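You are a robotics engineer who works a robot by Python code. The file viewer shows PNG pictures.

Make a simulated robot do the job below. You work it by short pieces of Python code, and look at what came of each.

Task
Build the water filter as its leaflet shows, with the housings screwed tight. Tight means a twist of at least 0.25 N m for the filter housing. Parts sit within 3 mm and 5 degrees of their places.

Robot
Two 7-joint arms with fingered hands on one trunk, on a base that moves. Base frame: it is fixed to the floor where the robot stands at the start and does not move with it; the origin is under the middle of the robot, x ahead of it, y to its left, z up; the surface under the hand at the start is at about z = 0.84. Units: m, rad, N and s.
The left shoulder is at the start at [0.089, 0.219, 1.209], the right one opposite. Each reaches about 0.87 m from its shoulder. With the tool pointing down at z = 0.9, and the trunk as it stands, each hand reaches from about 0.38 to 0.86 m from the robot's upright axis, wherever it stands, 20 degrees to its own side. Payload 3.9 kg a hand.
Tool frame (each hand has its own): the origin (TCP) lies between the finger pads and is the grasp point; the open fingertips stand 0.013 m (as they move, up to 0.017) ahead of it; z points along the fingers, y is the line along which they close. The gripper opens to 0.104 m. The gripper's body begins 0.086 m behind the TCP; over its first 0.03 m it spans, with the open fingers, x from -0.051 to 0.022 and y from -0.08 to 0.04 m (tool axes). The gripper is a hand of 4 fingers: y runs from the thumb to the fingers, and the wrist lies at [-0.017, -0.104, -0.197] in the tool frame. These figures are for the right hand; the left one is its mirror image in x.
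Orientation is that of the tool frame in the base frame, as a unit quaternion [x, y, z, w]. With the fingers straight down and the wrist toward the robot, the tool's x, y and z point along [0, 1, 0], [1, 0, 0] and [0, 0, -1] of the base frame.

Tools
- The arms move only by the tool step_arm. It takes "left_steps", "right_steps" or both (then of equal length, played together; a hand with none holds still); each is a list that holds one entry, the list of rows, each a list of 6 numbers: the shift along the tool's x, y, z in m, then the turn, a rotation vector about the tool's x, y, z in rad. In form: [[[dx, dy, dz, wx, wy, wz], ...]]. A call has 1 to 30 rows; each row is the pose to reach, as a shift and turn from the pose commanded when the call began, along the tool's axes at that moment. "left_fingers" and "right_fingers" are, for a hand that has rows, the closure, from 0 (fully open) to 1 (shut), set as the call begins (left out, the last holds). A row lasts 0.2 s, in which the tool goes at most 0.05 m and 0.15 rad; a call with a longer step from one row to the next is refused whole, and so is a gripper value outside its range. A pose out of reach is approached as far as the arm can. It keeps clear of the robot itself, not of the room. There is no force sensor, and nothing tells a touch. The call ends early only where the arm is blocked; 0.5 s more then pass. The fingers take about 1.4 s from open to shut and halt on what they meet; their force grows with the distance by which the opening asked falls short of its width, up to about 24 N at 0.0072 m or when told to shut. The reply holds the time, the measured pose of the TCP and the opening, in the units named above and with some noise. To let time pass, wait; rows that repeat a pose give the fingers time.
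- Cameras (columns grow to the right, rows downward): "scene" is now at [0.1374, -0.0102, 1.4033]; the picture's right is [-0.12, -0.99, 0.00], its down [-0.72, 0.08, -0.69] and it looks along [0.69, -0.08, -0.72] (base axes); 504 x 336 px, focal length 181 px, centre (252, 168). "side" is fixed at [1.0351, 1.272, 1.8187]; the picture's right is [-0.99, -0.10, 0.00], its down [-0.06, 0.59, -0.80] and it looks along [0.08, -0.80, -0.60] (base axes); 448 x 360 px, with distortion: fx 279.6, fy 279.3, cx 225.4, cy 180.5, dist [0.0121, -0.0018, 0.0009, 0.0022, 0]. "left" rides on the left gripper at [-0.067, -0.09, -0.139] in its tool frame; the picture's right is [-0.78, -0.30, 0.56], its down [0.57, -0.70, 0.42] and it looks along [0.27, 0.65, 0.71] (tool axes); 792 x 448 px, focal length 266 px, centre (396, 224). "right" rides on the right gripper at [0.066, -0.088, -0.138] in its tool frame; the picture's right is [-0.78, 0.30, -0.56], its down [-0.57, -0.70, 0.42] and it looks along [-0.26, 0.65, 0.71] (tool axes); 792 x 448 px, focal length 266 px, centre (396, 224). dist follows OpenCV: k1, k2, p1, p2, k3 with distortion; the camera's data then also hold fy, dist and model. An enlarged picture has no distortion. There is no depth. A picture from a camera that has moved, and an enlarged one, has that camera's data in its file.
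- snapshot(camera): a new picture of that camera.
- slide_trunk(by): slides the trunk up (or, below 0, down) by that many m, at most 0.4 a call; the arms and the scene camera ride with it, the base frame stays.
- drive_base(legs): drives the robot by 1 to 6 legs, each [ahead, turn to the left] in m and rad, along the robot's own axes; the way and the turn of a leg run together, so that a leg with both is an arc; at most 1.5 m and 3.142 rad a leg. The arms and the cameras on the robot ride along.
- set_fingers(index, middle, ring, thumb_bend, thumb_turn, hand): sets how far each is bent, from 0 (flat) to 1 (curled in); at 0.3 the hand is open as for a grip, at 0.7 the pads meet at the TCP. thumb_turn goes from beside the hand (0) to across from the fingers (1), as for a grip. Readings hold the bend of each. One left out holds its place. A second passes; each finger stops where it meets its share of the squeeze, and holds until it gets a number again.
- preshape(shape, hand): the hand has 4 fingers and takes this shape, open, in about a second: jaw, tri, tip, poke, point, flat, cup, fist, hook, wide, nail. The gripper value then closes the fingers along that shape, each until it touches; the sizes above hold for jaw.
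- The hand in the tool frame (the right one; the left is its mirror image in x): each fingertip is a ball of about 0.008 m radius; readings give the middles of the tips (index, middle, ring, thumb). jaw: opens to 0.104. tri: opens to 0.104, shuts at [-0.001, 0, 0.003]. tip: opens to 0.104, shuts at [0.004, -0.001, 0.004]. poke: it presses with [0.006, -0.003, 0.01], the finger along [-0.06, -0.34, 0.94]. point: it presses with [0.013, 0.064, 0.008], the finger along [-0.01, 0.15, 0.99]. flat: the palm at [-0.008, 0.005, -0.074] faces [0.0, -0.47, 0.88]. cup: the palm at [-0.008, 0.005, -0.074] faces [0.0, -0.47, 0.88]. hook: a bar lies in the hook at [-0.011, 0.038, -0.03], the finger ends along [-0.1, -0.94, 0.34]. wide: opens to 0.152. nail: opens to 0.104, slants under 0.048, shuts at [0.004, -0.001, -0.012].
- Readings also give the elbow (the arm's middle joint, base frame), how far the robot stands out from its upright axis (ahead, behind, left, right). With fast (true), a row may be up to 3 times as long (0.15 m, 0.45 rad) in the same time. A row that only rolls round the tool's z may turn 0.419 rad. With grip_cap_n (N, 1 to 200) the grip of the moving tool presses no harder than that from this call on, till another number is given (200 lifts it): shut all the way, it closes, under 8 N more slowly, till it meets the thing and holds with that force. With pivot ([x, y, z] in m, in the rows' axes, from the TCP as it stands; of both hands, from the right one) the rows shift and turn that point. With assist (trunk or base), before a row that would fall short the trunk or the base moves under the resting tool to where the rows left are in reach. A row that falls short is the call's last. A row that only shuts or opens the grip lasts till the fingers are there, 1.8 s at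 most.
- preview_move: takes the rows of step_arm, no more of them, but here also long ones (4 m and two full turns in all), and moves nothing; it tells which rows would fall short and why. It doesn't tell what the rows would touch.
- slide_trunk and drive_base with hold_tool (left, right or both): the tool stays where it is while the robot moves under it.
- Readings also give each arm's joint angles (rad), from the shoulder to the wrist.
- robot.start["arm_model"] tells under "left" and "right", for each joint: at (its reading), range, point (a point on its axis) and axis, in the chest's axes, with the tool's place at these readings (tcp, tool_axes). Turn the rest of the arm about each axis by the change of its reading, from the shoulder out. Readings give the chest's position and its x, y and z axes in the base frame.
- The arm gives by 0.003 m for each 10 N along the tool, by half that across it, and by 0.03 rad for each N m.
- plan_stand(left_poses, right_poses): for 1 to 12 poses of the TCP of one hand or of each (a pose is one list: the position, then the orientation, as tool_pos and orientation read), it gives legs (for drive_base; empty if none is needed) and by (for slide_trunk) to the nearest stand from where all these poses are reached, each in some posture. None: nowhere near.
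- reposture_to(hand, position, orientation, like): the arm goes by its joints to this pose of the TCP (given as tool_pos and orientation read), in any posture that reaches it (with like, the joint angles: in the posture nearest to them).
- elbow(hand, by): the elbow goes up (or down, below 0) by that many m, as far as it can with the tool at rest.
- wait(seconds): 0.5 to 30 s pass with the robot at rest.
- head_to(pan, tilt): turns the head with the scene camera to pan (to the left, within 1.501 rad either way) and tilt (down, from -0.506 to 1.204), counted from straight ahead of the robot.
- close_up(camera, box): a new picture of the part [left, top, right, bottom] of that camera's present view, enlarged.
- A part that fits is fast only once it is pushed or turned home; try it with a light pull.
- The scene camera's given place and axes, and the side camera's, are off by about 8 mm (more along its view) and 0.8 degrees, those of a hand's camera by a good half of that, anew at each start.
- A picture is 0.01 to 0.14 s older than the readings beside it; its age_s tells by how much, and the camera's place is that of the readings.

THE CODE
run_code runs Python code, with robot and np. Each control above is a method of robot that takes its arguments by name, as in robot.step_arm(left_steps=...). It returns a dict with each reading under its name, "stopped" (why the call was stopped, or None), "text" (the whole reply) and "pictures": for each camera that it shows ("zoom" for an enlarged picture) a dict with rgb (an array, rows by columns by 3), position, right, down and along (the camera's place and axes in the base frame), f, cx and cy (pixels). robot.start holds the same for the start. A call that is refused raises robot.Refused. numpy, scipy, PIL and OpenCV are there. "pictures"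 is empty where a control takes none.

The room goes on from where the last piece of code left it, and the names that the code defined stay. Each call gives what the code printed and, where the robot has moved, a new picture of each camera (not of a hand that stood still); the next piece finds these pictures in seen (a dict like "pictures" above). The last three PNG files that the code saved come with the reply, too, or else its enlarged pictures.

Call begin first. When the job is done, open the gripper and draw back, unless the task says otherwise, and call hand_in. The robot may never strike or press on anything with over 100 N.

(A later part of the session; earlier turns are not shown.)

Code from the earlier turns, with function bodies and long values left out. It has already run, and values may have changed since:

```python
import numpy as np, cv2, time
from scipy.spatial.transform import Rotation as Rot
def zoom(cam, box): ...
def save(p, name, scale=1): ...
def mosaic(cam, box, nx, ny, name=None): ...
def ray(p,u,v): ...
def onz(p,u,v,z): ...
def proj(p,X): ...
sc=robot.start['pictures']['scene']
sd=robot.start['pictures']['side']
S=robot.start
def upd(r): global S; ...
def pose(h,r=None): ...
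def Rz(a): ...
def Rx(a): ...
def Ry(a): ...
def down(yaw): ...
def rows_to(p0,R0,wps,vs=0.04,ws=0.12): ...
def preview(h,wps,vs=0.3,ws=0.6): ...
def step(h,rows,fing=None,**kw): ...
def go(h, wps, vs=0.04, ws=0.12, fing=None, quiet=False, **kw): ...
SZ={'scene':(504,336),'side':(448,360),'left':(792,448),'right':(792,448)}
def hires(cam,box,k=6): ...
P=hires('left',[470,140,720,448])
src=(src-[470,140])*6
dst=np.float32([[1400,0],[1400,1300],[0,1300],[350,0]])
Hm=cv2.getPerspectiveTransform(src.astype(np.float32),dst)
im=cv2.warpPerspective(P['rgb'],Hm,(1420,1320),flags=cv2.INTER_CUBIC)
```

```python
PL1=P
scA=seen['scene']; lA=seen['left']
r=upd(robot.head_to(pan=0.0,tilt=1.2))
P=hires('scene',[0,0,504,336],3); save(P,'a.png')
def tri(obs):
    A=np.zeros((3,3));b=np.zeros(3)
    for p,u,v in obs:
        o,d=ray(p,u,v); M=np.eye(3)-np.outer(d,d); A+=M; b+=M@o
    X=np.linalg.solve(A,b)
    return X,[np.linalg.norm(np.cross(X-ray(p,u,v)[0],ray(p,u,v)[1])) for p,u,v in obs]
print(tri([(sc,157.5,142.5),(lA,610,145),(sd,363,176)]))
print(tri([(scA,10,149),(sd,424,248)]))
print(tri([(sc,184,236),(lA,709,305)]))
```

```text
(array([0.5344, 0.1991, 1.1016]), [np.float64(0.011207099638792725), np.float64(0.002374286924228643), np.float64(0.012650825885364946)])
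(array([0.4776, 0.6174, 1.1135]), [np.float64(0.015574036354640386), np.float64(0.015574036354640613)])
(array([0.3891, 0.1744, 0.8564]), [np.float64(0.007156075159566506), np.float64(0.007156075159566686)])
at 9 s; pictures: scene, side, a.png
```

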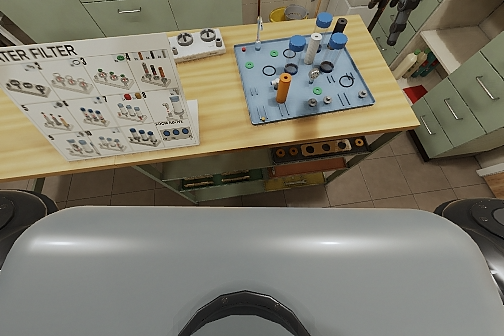

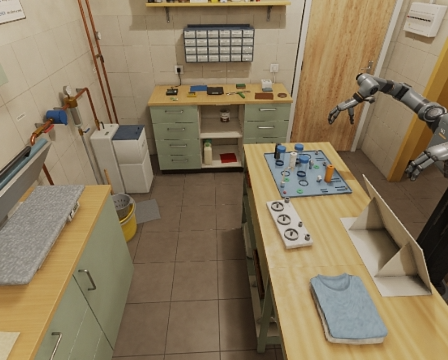

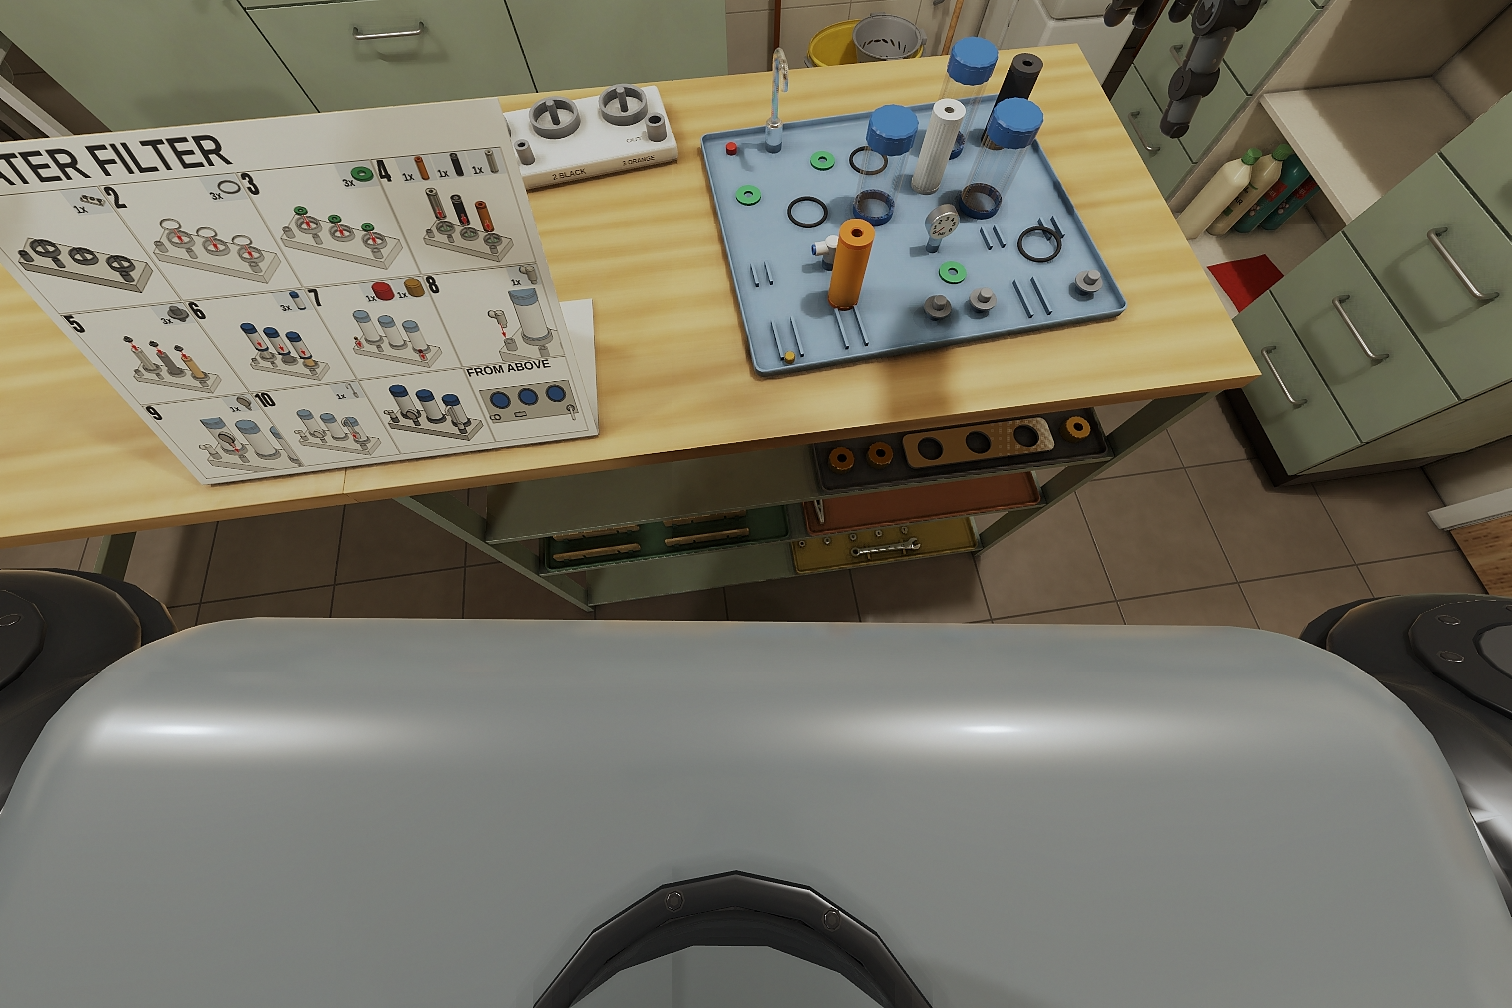

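```python
print('legL',onz(P,588,610,0),'legR',onz(P,978,553,0),'edge',onz(P,344,492,0.84),onz(P,1258,372,0.84),onz(P,1078,44,0.84))
print('base', onz(scA,250,314,0.25),onz(scA,210,334,0.25),onz(scA,291,334,0.25))
print('base left cam', [onz(lA,u,v,0.25) for u,v in [(702,410),(720,392),(790,372),(712,445)]])
AM=robot.start['arm_model']
def fk(h,q,full=False):
    m=AM[h]; R=np.eye(3); t=np.zeros(3); pts=[];axs=[]
    for i in range(7):
        a=np.array(m['axis'][i]); a=a/np.linalg.norm(a); p=np.array(m['point'][i])
        pts.append(R@p+t); axs.append(R@a)
        Ri=Rot.from_rotvec(a*(q[i]-m['at'][i])).as_matrix()
        t=R@(p-Ri@p)+t; R=R@Ri
    tcp=R@np.array(m['tcp'])+t; Rt=R@np.array(m['tool_axes']).T
    return (tcp,Rt,np.array(pts),np.array(axs)) if full else (tcp,Rt)
for h in ('left','right'):
    tcp,Rt,pts,axs=fk(h,S[h+'_joint angles'],True)
    print(h,tcp+S['chest position'],S[h+'_tool_pos'],pts[3]+S['chest position'],S[h+'_elbow'])
    print(Rt)
    q=np.array(S[h+'_joint angles']); 
    for s in (1,-1):
        q2=q.copy(); q2[6]+=0.3*s; print(fk(h,q2)[0])
```

```text
legL [0.3552 0.4246 0.    ] legR [ 0.5038 -0.5838  0.    ] edge [0.3309 0.4393 0.84  ] [ 0.4817 -0.5864  0.84  ] [ 1.0939 -0.5081  0.84  ]
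base [0.2434 0.0098 0.25  ] [0.1701 0.1976 0.25  ] [ 0.1698 -0.1836  0.25  ]
base left cam [array([0.2235, 0.1931, 0.25  ]), array([0.2433, 0.1302, 0.25  ]), array([ 0.2338, -0.0168,  0.25  ]), array([0.16  , 0.2311, 0.25  ])]
left [0.4399 0.421  1.2708] [0.4398, 0.4194, 1.2707] [-0.0023  0.4454  1.3684] [-0.0014, 0.4473, 1.3676]
[[-0.0005  1.      0.0008]
 [ 1.      0.0005 -0.0011]
 [-0.0011  0.0008 -1.    ]]
[0.4454 0.4108 0.0772]
[0.4374 0.4315 0.0712]
right [ 0.5369 -0.2792  1.1361] [0.5382, -0.2805, 1.1356] [ 0.1679 -0.4955  1.2473] [0.1685, -0.4967, 1.2474]
[[-0.0009  1.     -0.0003]
 [ 1.      0.0009 -0.0016]
 [-0.0016 -0.0003 -1.    ]]
[ 0.5423 -0.2703 -0.0576]
[ 0.5344 -0.2909 -0.0635]
at 9 s; pictures: none, as the robot has not moved
```

```python
def rodr(a,t):
    K=np.array([[0,-a[2],a[1]],[a[2],0,-a[0]],[-a[1],a[0],0]]); return np.eye(3)+np.sin(t)*K+(1-np.cos(t))*K@K
_AX={h:[np.array(a)/np.linalg.norm(a) for a in AM[h]['axis']] for h in AM}
_PT={h:[np.array(a) for a in AM[h]['point']] for h in AM}
def fk(h,q,full=False):
    m=AM[h]; R=np.eye(3); t=np.zeros(3); pts=[];axs=[]
    for i in range(7):
        a=_AX[h][i]; p=_PT[h][i]
        pts.append(R@p+t); axs.append(R@a)
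        Ri=rodr(a,q[i]-m['at'][i])
        t=R@(p-Ri@p)+t; R=R@Ri
    tcp=R@np.array(m['tcp'])+t; Rt=R@np.array(m['tool_axes']).T
    return (tcp,Rt,np.array(pts),np.array(axs)) if full else (tcp,Rt)
def ik(h,p,R,q0,it=60,mg=0.05):
    rg=np.array(AM[h]['range']); q=np.array(q0,float)
    for k in range(it):
        t,Rt,pts,axs=fk(h,q,True)
        E=R@Rt.T; w=cv2.Rodrigues(E)[0].ravel()
        e=np.r_[p-t,0.3*w]
        if np.linalg.norm(e)<3e-4: return q,True
        J=np.vstack([np.cross(axs,t-pts).T,0.3*axs.T])
        free=np.ones(7,bool)
        for _ in range(3):
            Jf=J*free
            dq=Jf.T@np.linalg.solve(Jf@Jf.T+1e-4*np.eye(6),e)
            bad=((q+dq>rg[:,1]-mg)&(dq>0))|((q+dq<rg[:,0]+mg)&(dq<0))
            if not (bad&free).any(): break
            free&=~bad
        n=np.abs(dq).max()
        if n>0.3: dq*=0.3/n
        q=np.clip(q+dq,rg[:,0]+mg,rg[:,1]-mg)
    return q,False
def yawrange(stand,p,h='right',q0=None):
    x,y,hd,cz=stand; Rc=Rz(hd); c=np.array([x,y,cz])
    pc=Rc.T@(np.array(p)-c)
    sh=np.array([0.089,-0.219]); y0=np.degrees(np.arctan2(pc[1]-sh[1],pc[0]-sh[0]))
    q,ok=ik(h,pc,down(y0),q0 if q0 is not None else S[h+'_joint angles'],100)
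    if not ok: return None
    out=[]
    for s in(-1,1):
        qq=q;a=y0
        while abs(a-y0)<180:
            qq,ok=ik(h,pc,down(a+s*10),qq,25)
            if not ok: break
            a+=s*10
        out.append(int(a+hd))
    return out
TG={'s1lo':(0.83,0.37,0.87),'s1hi':(0.83,0.37,1.09),'s1top':(0.83,0.37,0.98),'s3top':(0.885,0.187,0.98),'s3lo':(0.885,0.187,0.87),'black':(0.86,-0.37,0.93),'o2':(0.82,-0.15,0.85),'c3':(0.595,-0.40,0.86),'yellow':(0.49,-0.035,0.85),'c1':(0.555,-0.21,0.86),'orange':(0.575,-0.10,0.93)}
t0=time.time()
for st in [(0.06,0.08,40,1.2),(0.06,0.08,40,1.12),(0.07,0.04,60,1.15),(0.06,0.13,30,1.15)]:
    print(st,{k:yawrange(st,p) for k,p in TG.items()})
print(time.time()-t0)
```

```text
(0.06, 0.08, 40, 1.2) {'s1lo': [-14, 35], 's1hi': [-24, 35], 's1top': [-24, 35], 's3top': [-60, 19], 's3lo': [-50, 19], 'black': [-89, -29], 'o2': [-132, -2], 'c3': None, 'yellow': None, 'c1': [-212, -12], 'orange': None}
(0.06, 0.08, 40, 1.12) {'s1lo': [-24, 35], 's1hi': None, 's1top': [-24, 35], 's3top': [-60, 19], 's3lo': [-60, 19], 'black': [-89, -29], 'o2': [-142, -2], 'c3': None, 'yellow': None, 'c1': None, 'orange': None}
(0.07, 0.04, 60, 1.15) {'s1lo': [-45, 44], 's1hi': [-45, 34], 's1top': [-55, 44], 's3top': [-82, 27], 's3lo': [-82, 27], 'black': None, 'o2': None, 'c3': None, 'yellow': None, 'c1': None, 'orange': None}
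(0.06, 0.13, 30, 1.15) {'s1lo': [-16, 33], 's1hi': None, 's1top': [-16, 33], 's3top': [-52, 17], 's3lo': [-52, 17], 'black': [-80, -30], 'o2': [-123, -3], 'c3': None, 'yellow': None, 'c1': None, 'orange': None}
3.3889756202697754
at 9 s; pictures: none, as the robot has not moved
```

```python
rng=np.random.default_rng(0)
Q0=np.array(robot.start['right_joint angles'])
def yawset(stand,p,h='right'):
    x,y,hd,cz=stand; Rc=Rz(hd); c=np.array([x,y,cz])
    pc=Rc.T@(np.array(p)-c); res=[]
    qq=Q0
    for a in range(-150,91,15):
        ok=False
        for q0 in (qq,Q0):
            q,ok=ik(h,pc,down(a-hd),q0,40)
            if ok: qq=q;break
        res.append(a if ok else None)
    s='';
    runs=[];cur=None
    for a in res+[None]:
        if a is None:
            if cur: runs.append((cur[0],cur[-1]));cur=None
        else: cur=(cur or [])+[a]
    return runs
t0=time.time()
for st in [(0.06,0.08,40,1.2),(0.07,0.04,55,1.2),(0.0,0.0,0,1.2),(0.07,0.04,10,1.2)]:
    print(st,{k:yawset(st,p) for k,p in TG.items()})
print(time.time()-t0)
```

```text
(0.06, 0.08, 40, 1.2) {'s1lo': [(-15, 30)], 's1hi': [(-15, 30)], 's1top': [(-15, 30)], 's3top': [(-60, 15)], 's3lo': [(-45, 15)], 'black': [(-90, -30)], 'o2': [(-120, 0)], 'c3': [(-150, 90)], 'yellow': [(-135, -45), (45, 90)], 'c1': [(-135, -15)], 'orange': [(-135, 15)]}
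(0.07, 0.04, 55, 1.2) {'s1lo': [(-30, 30)], 's1hi': [(-45, 30)], 's1top': [(-45, 45)], 's3top': [(-60, 30)], 's3lo': [(-60, 30)], 'black': [(-105, -45)], 'o2': [(-120, 0), (75, 90)], 'c3': [(-135, 90)], 'yellow': [(-105, -60)], 'c1': [(-105, -45), (60, 90)], 'orange': []}
(0.0, 0.0, 0, 1.2) {'s1lo': [], 's1hi': [], 's1top': [], 's3top': [], 's3lo': [], 'black': [], 'o2': [], 'c3': [(-135, 0)], 'yellow': [(-75, 45)], 'c1': [(-90, 15)], 'orange': [(-45, 30)]}
(0.07, 0.04, 10, 1.2) {'s1lo': [], 's1hi': [], 's1top': [], 's3top': [], 's3lo': [], 'black': [(-60, -30)], 'o2': [(-75, 0)], 'c3': [(-120, -15)], 'yellow': [], 'c1': [(-105, 15)], 'orange': [(0, 30)]}
68.2364342212677
at 9 s; pictures: none, as the robot has not moved
```

```python
r=go('right',((0.50,-0.34,1.26),down(0)))
r=upd(robot.head_to(pan=1.5,tilt=0.6))
print(S['right_joint angles'],S['right_elbow'],S['stands out'])
```

```text
right at [ 0.4998 -0.3388  1.2585] err mm [-0.2  1.2 -1.5] deg [ 0.08 -0.08  0.  ] gap 0.104 t 10.4
[0.878, 1.789, -0.284, 1.707, -1.422, 1.473, -2.817] [0.1302, -0.4957, 1.2924] [0.577, 0.235, 0.52, 0.562]
at 12 s; pictures: scene, right, side
```

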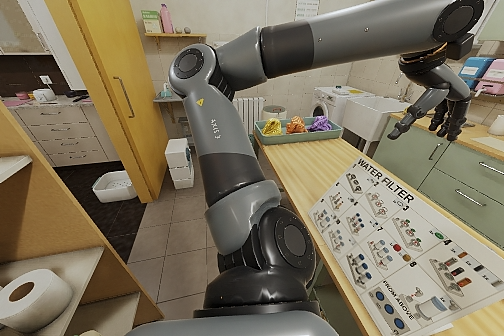

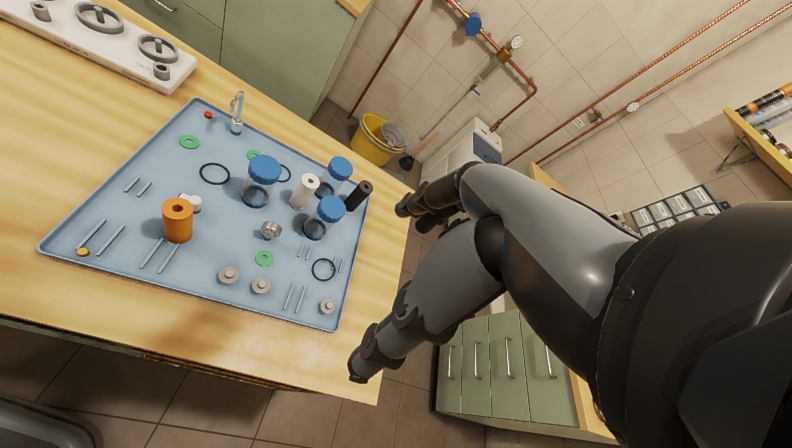

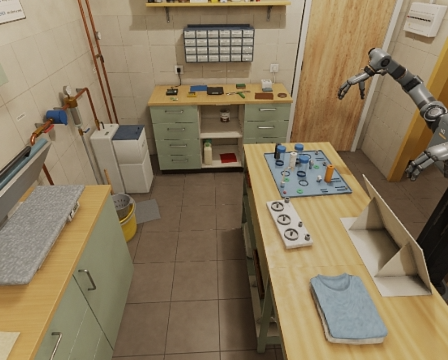

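```python
s1=seen['scene']
print(s1['position'],s1['along'])
P=hires('scene',[0,60,252,336],4); save(P,'a.png')
for u,v in [(162,320),(140,318),(0,88)]:
    print((u,v),onz(s1,u,v,0.0), ray(s1,u,v)[1])
```

```text
[0.0572 0.0968 1.4228] [ 0.0599  0.8236 -0.564 ]
(162, 320) [-0.4758  0.5334  0.    ] [-0.3372  0.2762 -0.9   ]
(140, 318) [-0.6175  0.5538  0.    ] [-0.4115  0.2787 -0.8677]
(0, 88) [-9.3798  8.5311  0.    ] [-0.7409  0.6622 -0.1117]
at 12 s; pictures: a.png
```

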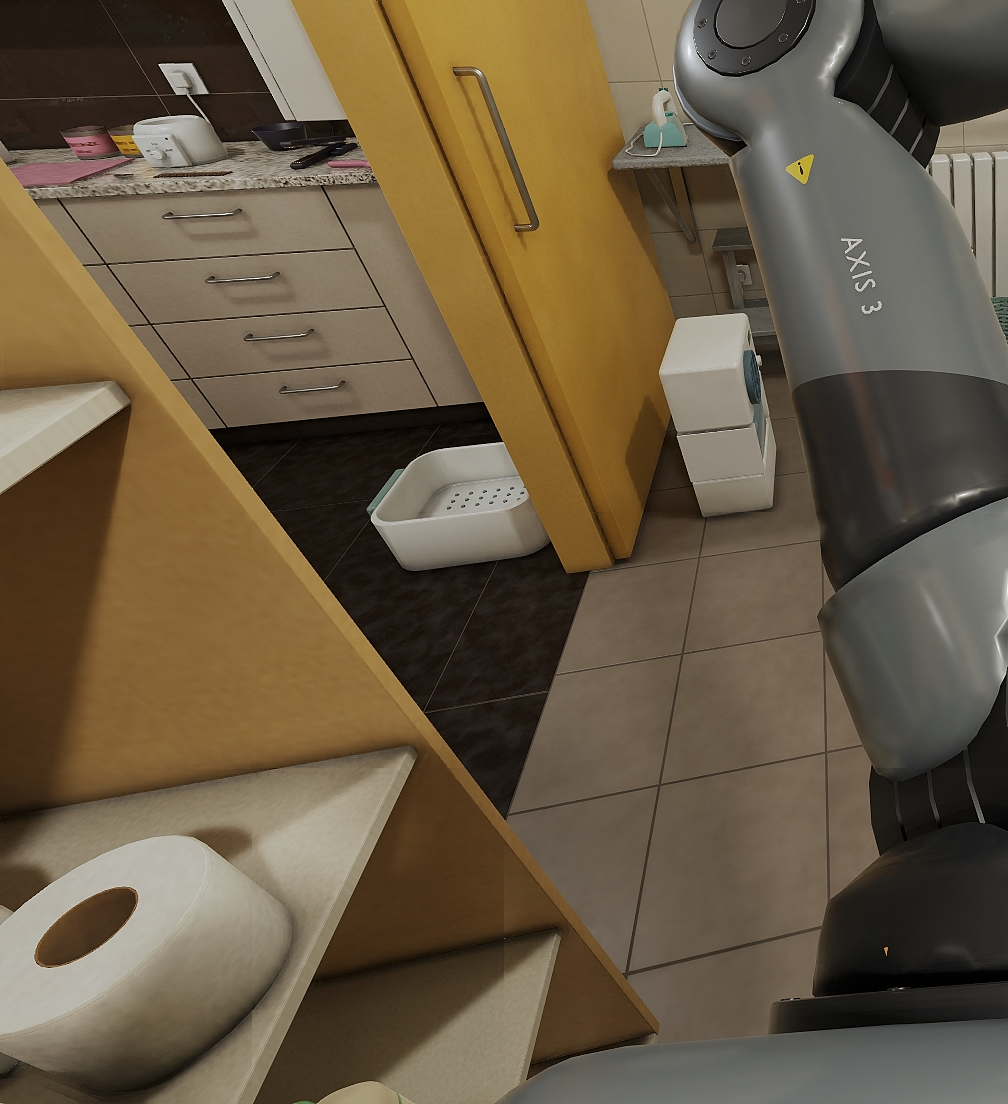

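```python
r=go('left',((0.55,0.40,1.36),down(0)))
print(S['left_elbow'],S['stands out'])
r=upd(robot.head_to(pan=-0.7,tilt=0.85))
if S['left_elbow'][0]>0.12:
    r=upd(robot.drive_base(legs=[[0,np.radians(45)]]))
    print(r['text'])
```

```text
left at [0.5518 0.3977 1.3573] err mm [ 1.8 -2.3 -2.7] deg [0. 0. 0.] gap 0.1037 t 14.4
[0.2224, 0.464, 1.2843] [0.629, 0.235, 0.536, 0.562]
time: 19.7
left_tool_pos: [0.1004, 0.6723, 1.3589]
left_orientation: [0.378, 0.926, -0.001, 0.0]
left_finger_gap: 0.1037
left_shape: jaw
left_bend: [0.3, 0.3, 0.3, 0.3, 0.98]
left_fingertips: [[-0.0119, 0.0595, 0.0023], [0.0108, 0.0596, 0.0039], [0.0351, 0.06, 0.0001], [-0.0004, -0.0596, 0.0008]]
left_joint angles: [1.354, 1.44, -0.415, 1.56, 1.466, -1.82, 0.417]
left_elbow: [-0.1759, 0.4863, 1.2856]
right_tool_pos: [0.5907, 0.1203, 1.2605]
right_orientation: [0.377, 0.926, 0.0, 0.0]
right_finger_gap: 0.104
right_shape: jaw
right_bend: [0.3, 0.3, 0.3, 0.3, 0.98]
right_fingertips: [[0.0127, 0.0589, 0.0025], [-0.0115, 0.0599, 0.0035], [-0.0346, 0.0597, 0.0001], [-0.0004, -0.0602, 0.0012]]
right_joint angles: [0.888, 1.782, -0.284, 1.703, -1.429, 1.484, -2.817]
right_elbow: [0.4441, -0.2512, 1.288]
trunk travel left (down, up): [-0.649, 0.291]
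robot x, y, heading: [0.0023, 0.0008, 0.797]
stands out: [0.629, 0.242, 0.536, 0.561]
chest position: [0.0002, -0.0002, 1.1957]
chest axes: [[0.6988, 0.7153, -0.0001], [-0.7153, 0.6988, -0.0004], [-0.0002, 0.0004, 1.0]]
head pan, tilt: [-0.7, 0.852]
at 20 s; pictures: scene, right, left, side
```

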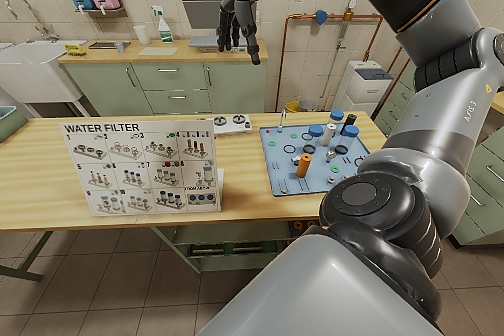

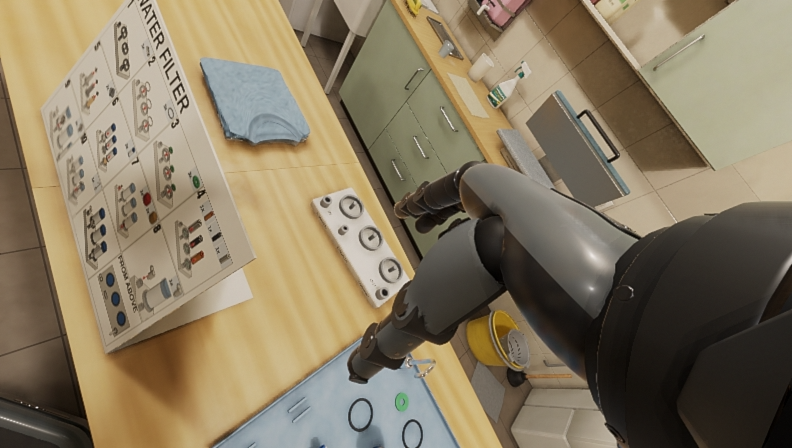

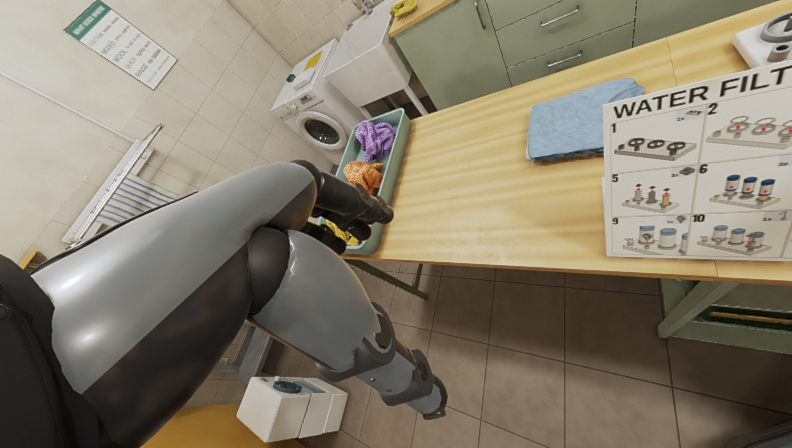

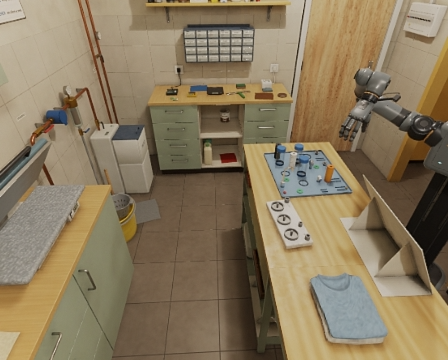

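```python
rc=seen['right']; lc=seen['left']; s2=seen['scene']
for z in (0.2,0.3):
    print(z,[onz(rc,u,v,z) for u,v in [(5,398),(45,410),(80,428),(93,446)]], onz(lc,740,435,z),onz(lc,755,415,z))
print('edge',onz(rc,66,337,0.84),onz(rc,32,187,0.84),onz(lc,716,279,0.84))
print('leg',onz(lc,660,336,0),onz(s2,197,273,0), tri([(lc,660,336),(s2,197,273)]))
print('leaf top',tri([(rc,257,257),(s2,213,117),(lA,610,145)]))
print('out',tri([(rc,384,293),(lA,531,124)]))
```

```text
0.2 [array([0.1327, 0.2178, 0.2   ]), array([0.1958, 0.1602, 0.2   ]), array([0.2551, 0.0882, 0.2   ]), array([0.2776, 0.034 , 0.2   ])] [0.0852 0.2645 0.2   ] [0.1491 0.2387 0.2   ]
0.3 [array([0.162 , 0.2083, 0.3   ]), array([0.2199, 0.1555, 0.3   ]), array([0.2742, 0.0895, 0.3   ]), array([0.2949, 0.0398, 0.3   ])] [0.0852 0.2875 0.3   ] [0.1442 0.2637 0.3   ]
edge [0.365  0.2108 0.84  ] [0.3305 0.4399 0.84  ] [0.3072 0.4377 0.84  ]
leg [0.324 0.415 0.   ] [0.3554 0.444  0.    ] (array([0.3272, 0.4219, 0.0763]), [np.float64(0.015154059925664242), np.float64(0.015154059925664166)])
leaf top (array([0.542 , 0.1963, 1.1089]), [np.float64(0.005262426359774951), np.float64(0.005766476765171183), np.float64(0.01029533768405881)])
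out (array([0.8327, 0.1384, 0.8853]), [np.float64(0.004063222954447267), np.float64(0.004063222954447265)])
at 20 s; pictures: none, as the robot has not moved
```

```python
r=upd(robot.drive_base(legs=[[0.08,0]]))
print(r['text'])
```

```text
time: 21.4
left_tool_pos: [0.1575, 0.7304, 1.3577]
left_orientation: [0.378, 0.926, -0.001, 0.0]
left_finger_gap: 0.1037
left_shape: jaw
left_bend: [0.3, 0.3, 0.3, 0.3, 0.98]
left_fingertips: [[-0.0119, 0.0595, 0.0023], [0.0108, 0.0596, 0.0039], [0.0351, 0.06, 0.0001], [-0.0004, -0.0596, 0.0008]]
left_joint angles: [1.354, 1.44, -0.415, 1.559, 1.466, -1.82, 0.415]
left_elbow: [-0.1191, 0.5407, 1.2864]
right_tool_pos: [0.6489, 0.1773, 1.2582]
right_orientation: [0.377, 0.926, -0.001, 0.0]
right_finger_gap: 0.104
right_shape: jaw
right_bend: [0.3, 0.3, 0.3, 0.3, 0.98]
right_fingertips: [[0.0127, 0.0589, 0.0025], [-0.0115, 0.0599, 0.0035], [-0.0346, 0.0597, 0.0001], [-0.0004, -0.0602, 0.0012]]
right_joint angles: [0.89, 1.78, -0.286, 1.702, -1.429, 1.485, -2.817]
right_elbow: [0.5012, -0.1969, 1.29]
trunk travel left (down, up): [-0.649, 0.291]
robot x, y, heading: [0.0538, 0.0583, 0.8]
stands out: [0.63, 0.235, 0.535, 0.562]
chest position: [0.0568, 0.0584, 1.1952]
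chest axes: [[0.6988, 0.7153, -0.0008], [-0.7153, 0.6988, -0.0001], [0.0005, 0.0006, 1.0]]
head pan, tilt: [-0.7, 0.852]
at 21 s; pictures: scene, right, left, side
```

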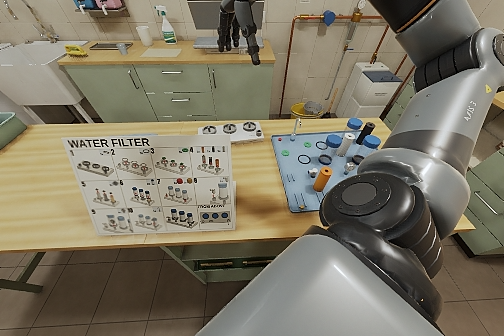

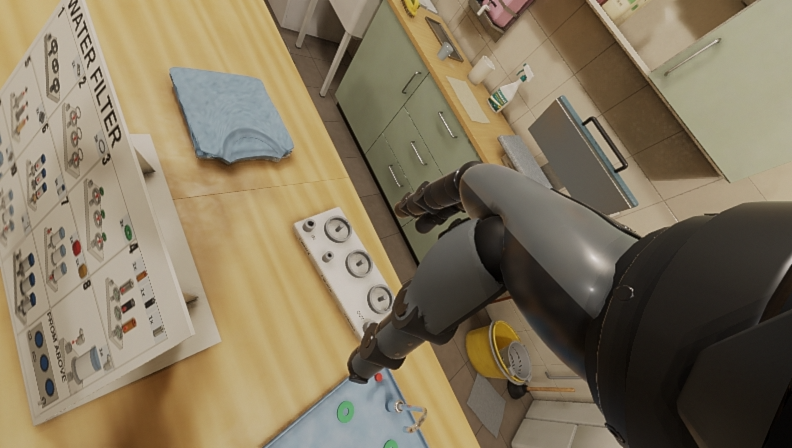

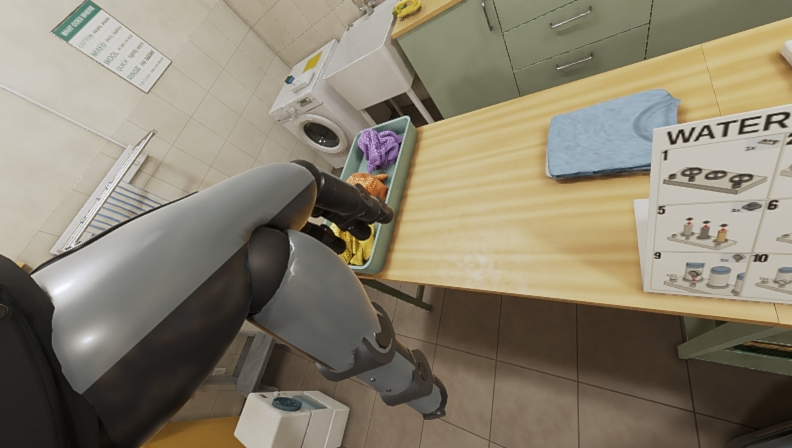

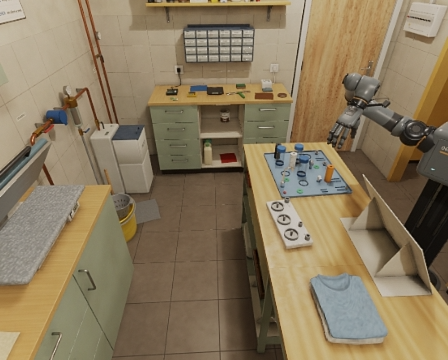

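```python
L=[]
for i in range(6):
    r=robot.snapshot(camera='right'); p=r['pictures']['right']
    print(p['position'],p['along'],p['right'],p['f'],p['cx'],p['cy'],r.get('right_tool_pos'),r.get('time'))
print(r['text'])
for i in range(5):
    r=upd(robot.wait(seconds=0.5)); print(r['right_tool_pos'],r['right_orientation'],r['right_joint angles'],r['chest position'],r['robot x, y, heading'])
for t in [((0.72,0.0,1.15),down(-20)),((0.75,-0.05,1.08),down(-40)),((0.83,0.37,0.87),down(10)),((0.83,0.37,1.1),down(10)),((0.6,-0.4,0.86),down(-60))]:
    print(preview('right',[t])['text'])
```

```text
[0.5417 0.162  1.3959] [ 0.641   0.2787 -0.7152] [ 0.7634 -0.3281  0.5563] 266.2 396.0 224.0 None None
[0.5417 0.162  1.3959] [ 0.641   0.2787 -0.7152] [ 0.7634 -0.3281  0.5563] 266.2 396.0 224.0 None None
[0.5417 0.162  1.3959] [ 0.641   0.2787 -0.7152] [ 0.7634 -0.3281  0.5563] 266.2 396.0 224.0 None None
[0.5417 0.162  1.3959] [ 0.641   0.2787 -0.7152] [ 0.7634 -0.3281  0.5563] 266.2 396.0 224.0 None None
[0.5417 0.162  1.3959] [ 0.641   0.2787 -0.7152] [ 0.7634 -0.3281  0.5563] 266.2 396.0 224.0 None None
[0.5417 0.162  1.3959] [ 0.641   0.2787 -0.7152] [ 0.7634 -0.3281  0.5563] 266.2 396.0 224.0 None None
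taken
[0.6492, 0.1774, 1.258] [0.377, 0.926, -0.001, 0.0] [0.888, 1.78, -0.286, 1.703, -1.429, 1.484, -2.817] [0.0572, 0.0587, 1.1952] [0.0536, 0.0581, 0.8]
[0.6486, 0.1768, 1.2585] [0.377, 0.926, -0.001, 0.0] [0.888, 1.782, -0.284, 1.703, -1.429, 1.484, -2.817] [0.0567, 0.0581, 1.1952] [0.0536, 0.058, 0.8]
[0.6479, 0.1777, 1.2602] [0.377, 0.926, 0.0, 0.0] [0.888, 1.782, -0.284, 1.703, -1.429, 1.484, -2.817] [0.0567, 0.0586, 1.1965] [0.0536, 0.058, 0.8]
[0.6478, 0.1775, 1.2603] [0.377, 0.926, 0.0, 0.0] [0.888, 1.782, -0.284, 1.703, -1.429, 1.484, -2.817] [0.0566, 0.0585, 1.1965] [0.0536, 0.058, 0.8]
[0.6477, 0.1775, 1.2603] [0.377, 0.926, 0.0, 0.0] [0.888, 1.782, -0.284, 1.703, -1.429, 1.484, -2.817] [0.0566, 0.0584, 1.1965] [0.0536, 0.058, 0.8]
every row is in reach
right fingertips at the last pose, as now bent (base frame): [[0.78, -0.009, 1.146], [0.773, -0.031, 1.145], [0.765, -0.053, 1.149], [0.664, 0.021, 1.148]]
every row is in reach
right fingertips at the last pose, as now bent (base frame): [[0.803, -0.079, 1.076], [0.789, -0.097, 1.075], [0.774, -0.115, 1.079], [0.704, -0.011, 1.078]]
every row is in reach
right fingertips at the last pose, as now bent (base frame): [[0.886, 0.392, 0.866], [0.891, 0.37, 0.865], [0.895, 0.346, 0.869], [0.771, 0.36, 0.868]]
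every row is in reach
right fingertips at the last pose, as now bent (base frame): [[0.886, 0.392, 1.096], [0.891, 0.37, 1.095], [0.895, 0.346, 1.099], [0.771, 0.36, 1.098]]
every row is in reach
right fingertips at the last pose, as now bent (base frame): [[0.64, -0.445, 0.856], [0.62, -0.457, 0.856], [0.6, -0.469, 0.86], [0.57, -0.348, 0.859]]
at 24 s; pictures: scene, side
```

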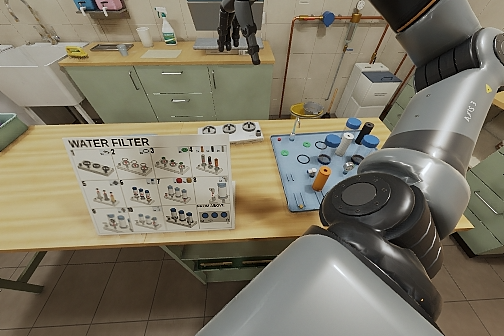

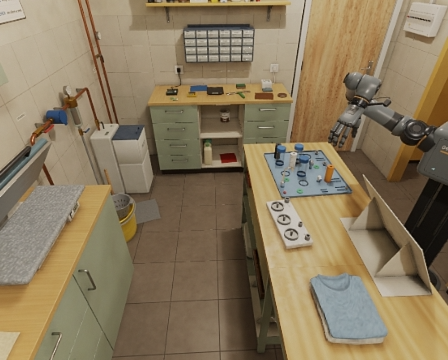

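```python
def camT(p): return np.array(p['position']), np.stack([p['right'],p['down'],p['along']],1)
def orth(R):
    U,_,V=np.linalg.svd(R); return U@V
MOUNT=[]
def note_mount():
    r=upd(robot.wait(seconds=0.5)); p=robot.snapshot(camera='right')['pictures']['right']
    t,R=pose('right'); c,C=camT(p)
    MOUNT.append((R.T@(c-t),R.T@orth(C))); return p
def zat(cam,X,k=6,snap=None):
    p=snap or robot.snapshot(camera=cam)['pictures'][cam]
    u,v=proj(p,X)[0]; W,H=SZ[cam]; tw,th=W/k,H/k
    if not(0<=u<W and 0<=v<H) or (np.array(X)-p['position'])@p['along']<0: return None
    x0=min(max(u-tw/2,0),W-tw); y0=min(max(v-th/2,0),H-th)
    z=robot.close_up(camera=cam,box=[float(x0),float(y0),float(x0+tw),float(y0+th)])['pictures']['zoom']; z['cam']=cam
    return z
VIEWS=[]
def takeview():
    p=note_mount()
    P=hires('right',[0,0,470,448],4); P['tool']=pose('right'); P['q']=S['right_joint angles']
    VIEWS.append(P); return P
r=go('right',[((0.70,0.05,1.22),down(10)),((0.74,0.0,1.10),down(-10))]); P=takeview(); save(P,'a.png',0.7)
print(S['right_elbow'],S['right_joint angles'])
```

```text
right at [0.7413 0.002  1.1006] err mm [1.3 2.  0.6] deg [-0.24  0.1  -0.23] gap 0.104 t 26.5
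[0.3978, -0.2337, 1.3743] [0.635, 2.339, -0.799, 1.883, -1.517, 1.018, -2.044]
at 27 s; pictures: scene, right, side, a.png
```

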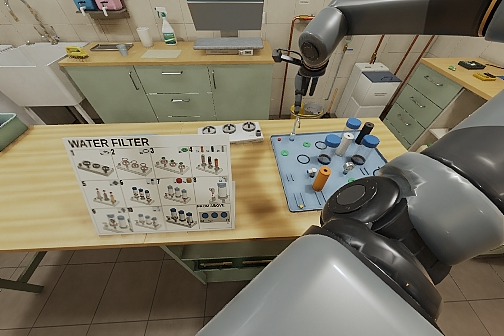

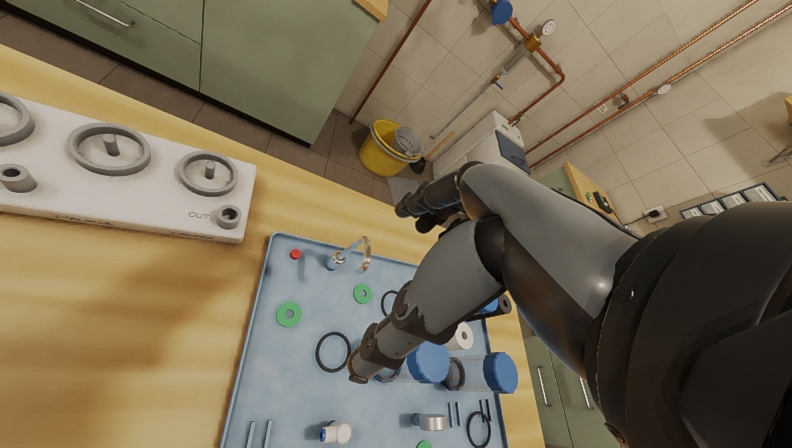

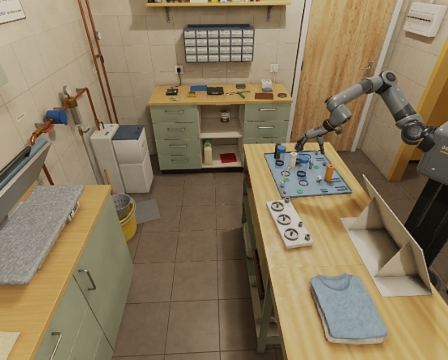

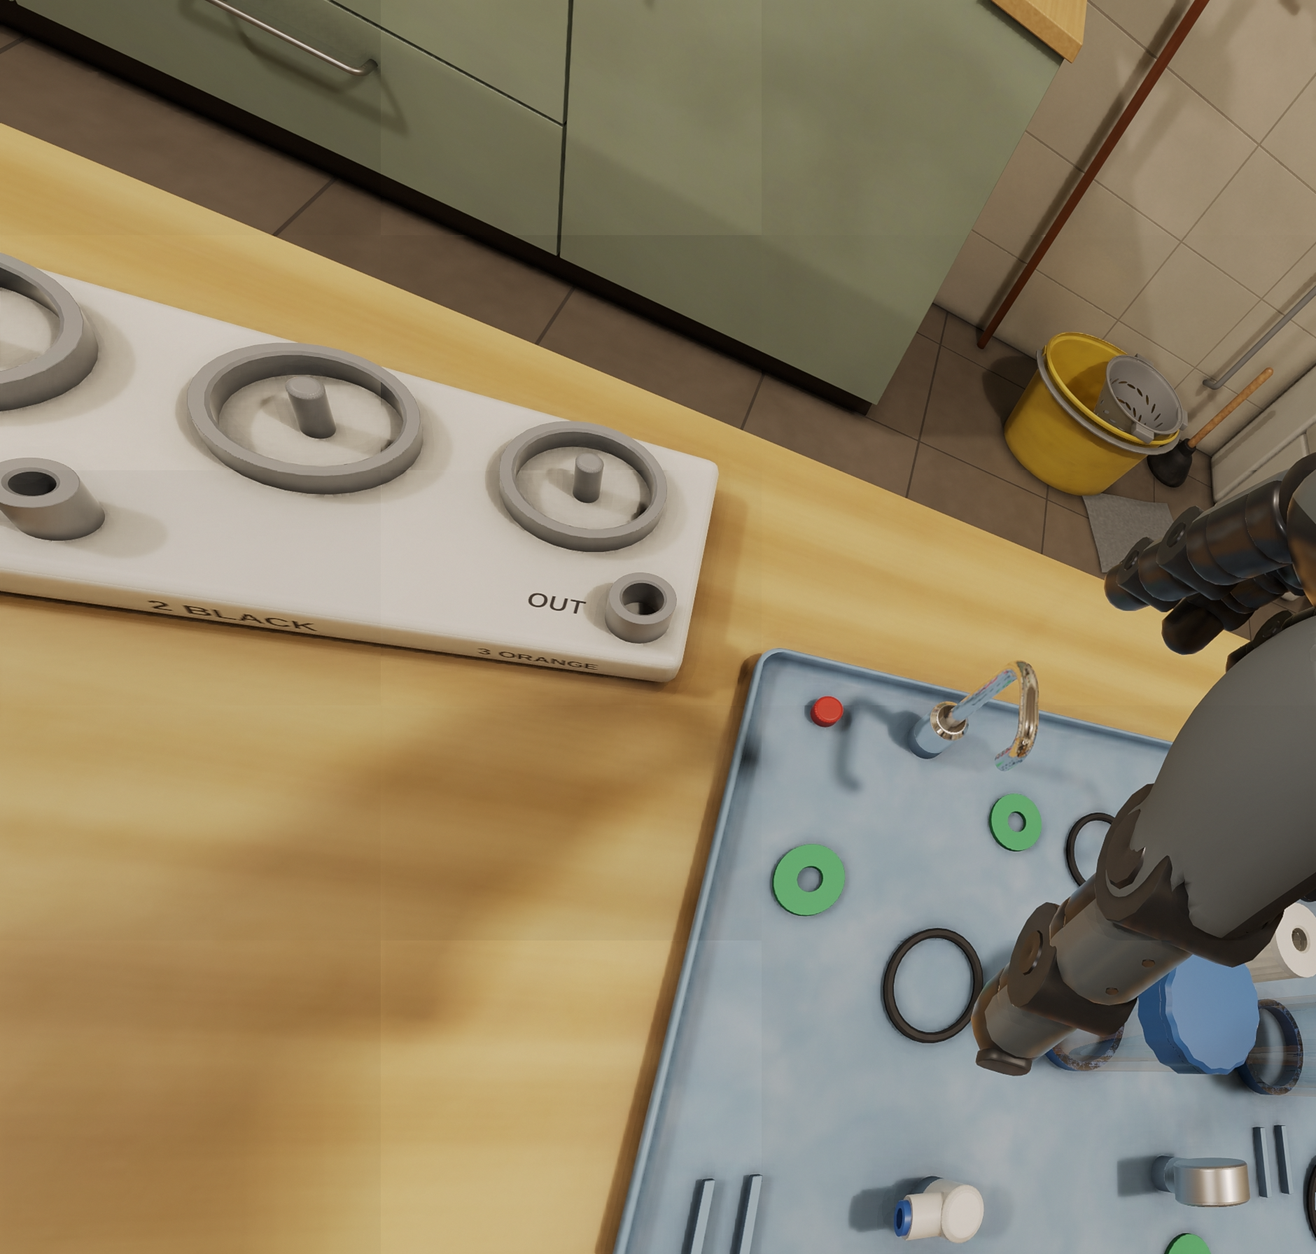

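```python
def ok(h,wps):
    if isinstance(wps,tuple): wps=[wps]
    t=preview(h,wps,0.1,0.3)['text']
    if not t.startswith('every row'): print(t); return False
    return True
plan=[((0.74,-0.12,1.06),down(-45)),((0.70,-0.16,1.08),down(-85)),((0.68,-0.22,1.12),down(-50)),((0.72,-0.02,1.08),down(-30)@Rx(-20)),((0.76,0.04,1.04),down(20)),((0.80,0.14,1.00),down(-30))]
for w in plan:
    if ok('right',w):
        go('right',w); takeview(); print(S['right_elbow'],S['right_joint angles'])
ims=[cv2.resize(v['rgb'],None,fx=0.3,fy=0.3,interpolation=cv2.INTER_AREA) for v in VIEWS[1:]]
while len(ims)<6: ims.append(ims[0]*0)
save(np.vstack([np.hstack(ims[:3]),np.hstack(ims[3:6])]),'a.png')
```

```text
right at [ 0.739  -0.1224  1.0569] err mm [-1.  -2.4 -3.1] deg [ 0.3  -0.12 -0.18] gap 0.104 t 28.7
[0.3846, -0.2201, 1.3923] [0.513, 2.435, -0.948, 1.852, -1.545, 1.089, -1.588]
right at [ 0.7002 -0.1607  1.0799] err mm [ 0.2 -0.7 -0.1] deg [0.11 0.   0.04] gap 0.104 t 30.9
[0.3933, -0.2143, 1.3954] [0.429, 2.417, -0.866, 1.744, -1.408, 1.508, -1.124]
right hand would fall short: row 3 (row 3: joint 2 at its end (1 is at the shoulder); short by 0.018 m and 0.157 rad; another posture of the arm reaches the last pose; with assist the robot looks for a place from which the rows are in reach)
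right fingertips at the last pose, as now bent (base frame): [[0.727, -0.256, 1.118], [0.71, -0.272, 1.117], [0.691, -0.287, 1.121], [0.641, -0.173, 1.12]]
right at [ 0.7199 -0.0189  1.081 ] err mm [-0.1  1.1  1. ] deg [-0.06  0.02 -0.32] gap 0.104 t 33.7
[0.4173, -0.2148, 1.3833] [0.431, 2.313, -0.555, 2.14, -1.993, 1.36, -1.285]
right at [0.7608 0.0405 1.041 ] err mm [0.8 0.5 1. ] deg [-0.07 -0.09  0.36] gap 0.104 t 36.3
[0.4308, -0.2314, 1.3529] [0.592, 2.206, -0.93, 1.803, -1.342, 0.637, -2.662]
right at [0.7991 0.1407 0.9996] err mm [-0.9  0.7 -0.4] deg [ 0.16 -0.04  0.26] gap 0.104 t 38.9
[0.5446, -0.132, 1.2003] [0.834, 1.405, -0.681, 1.492, -2.25, 1.656, -1.628]
at 39 s; pictures: scene, right, side, a.png
```

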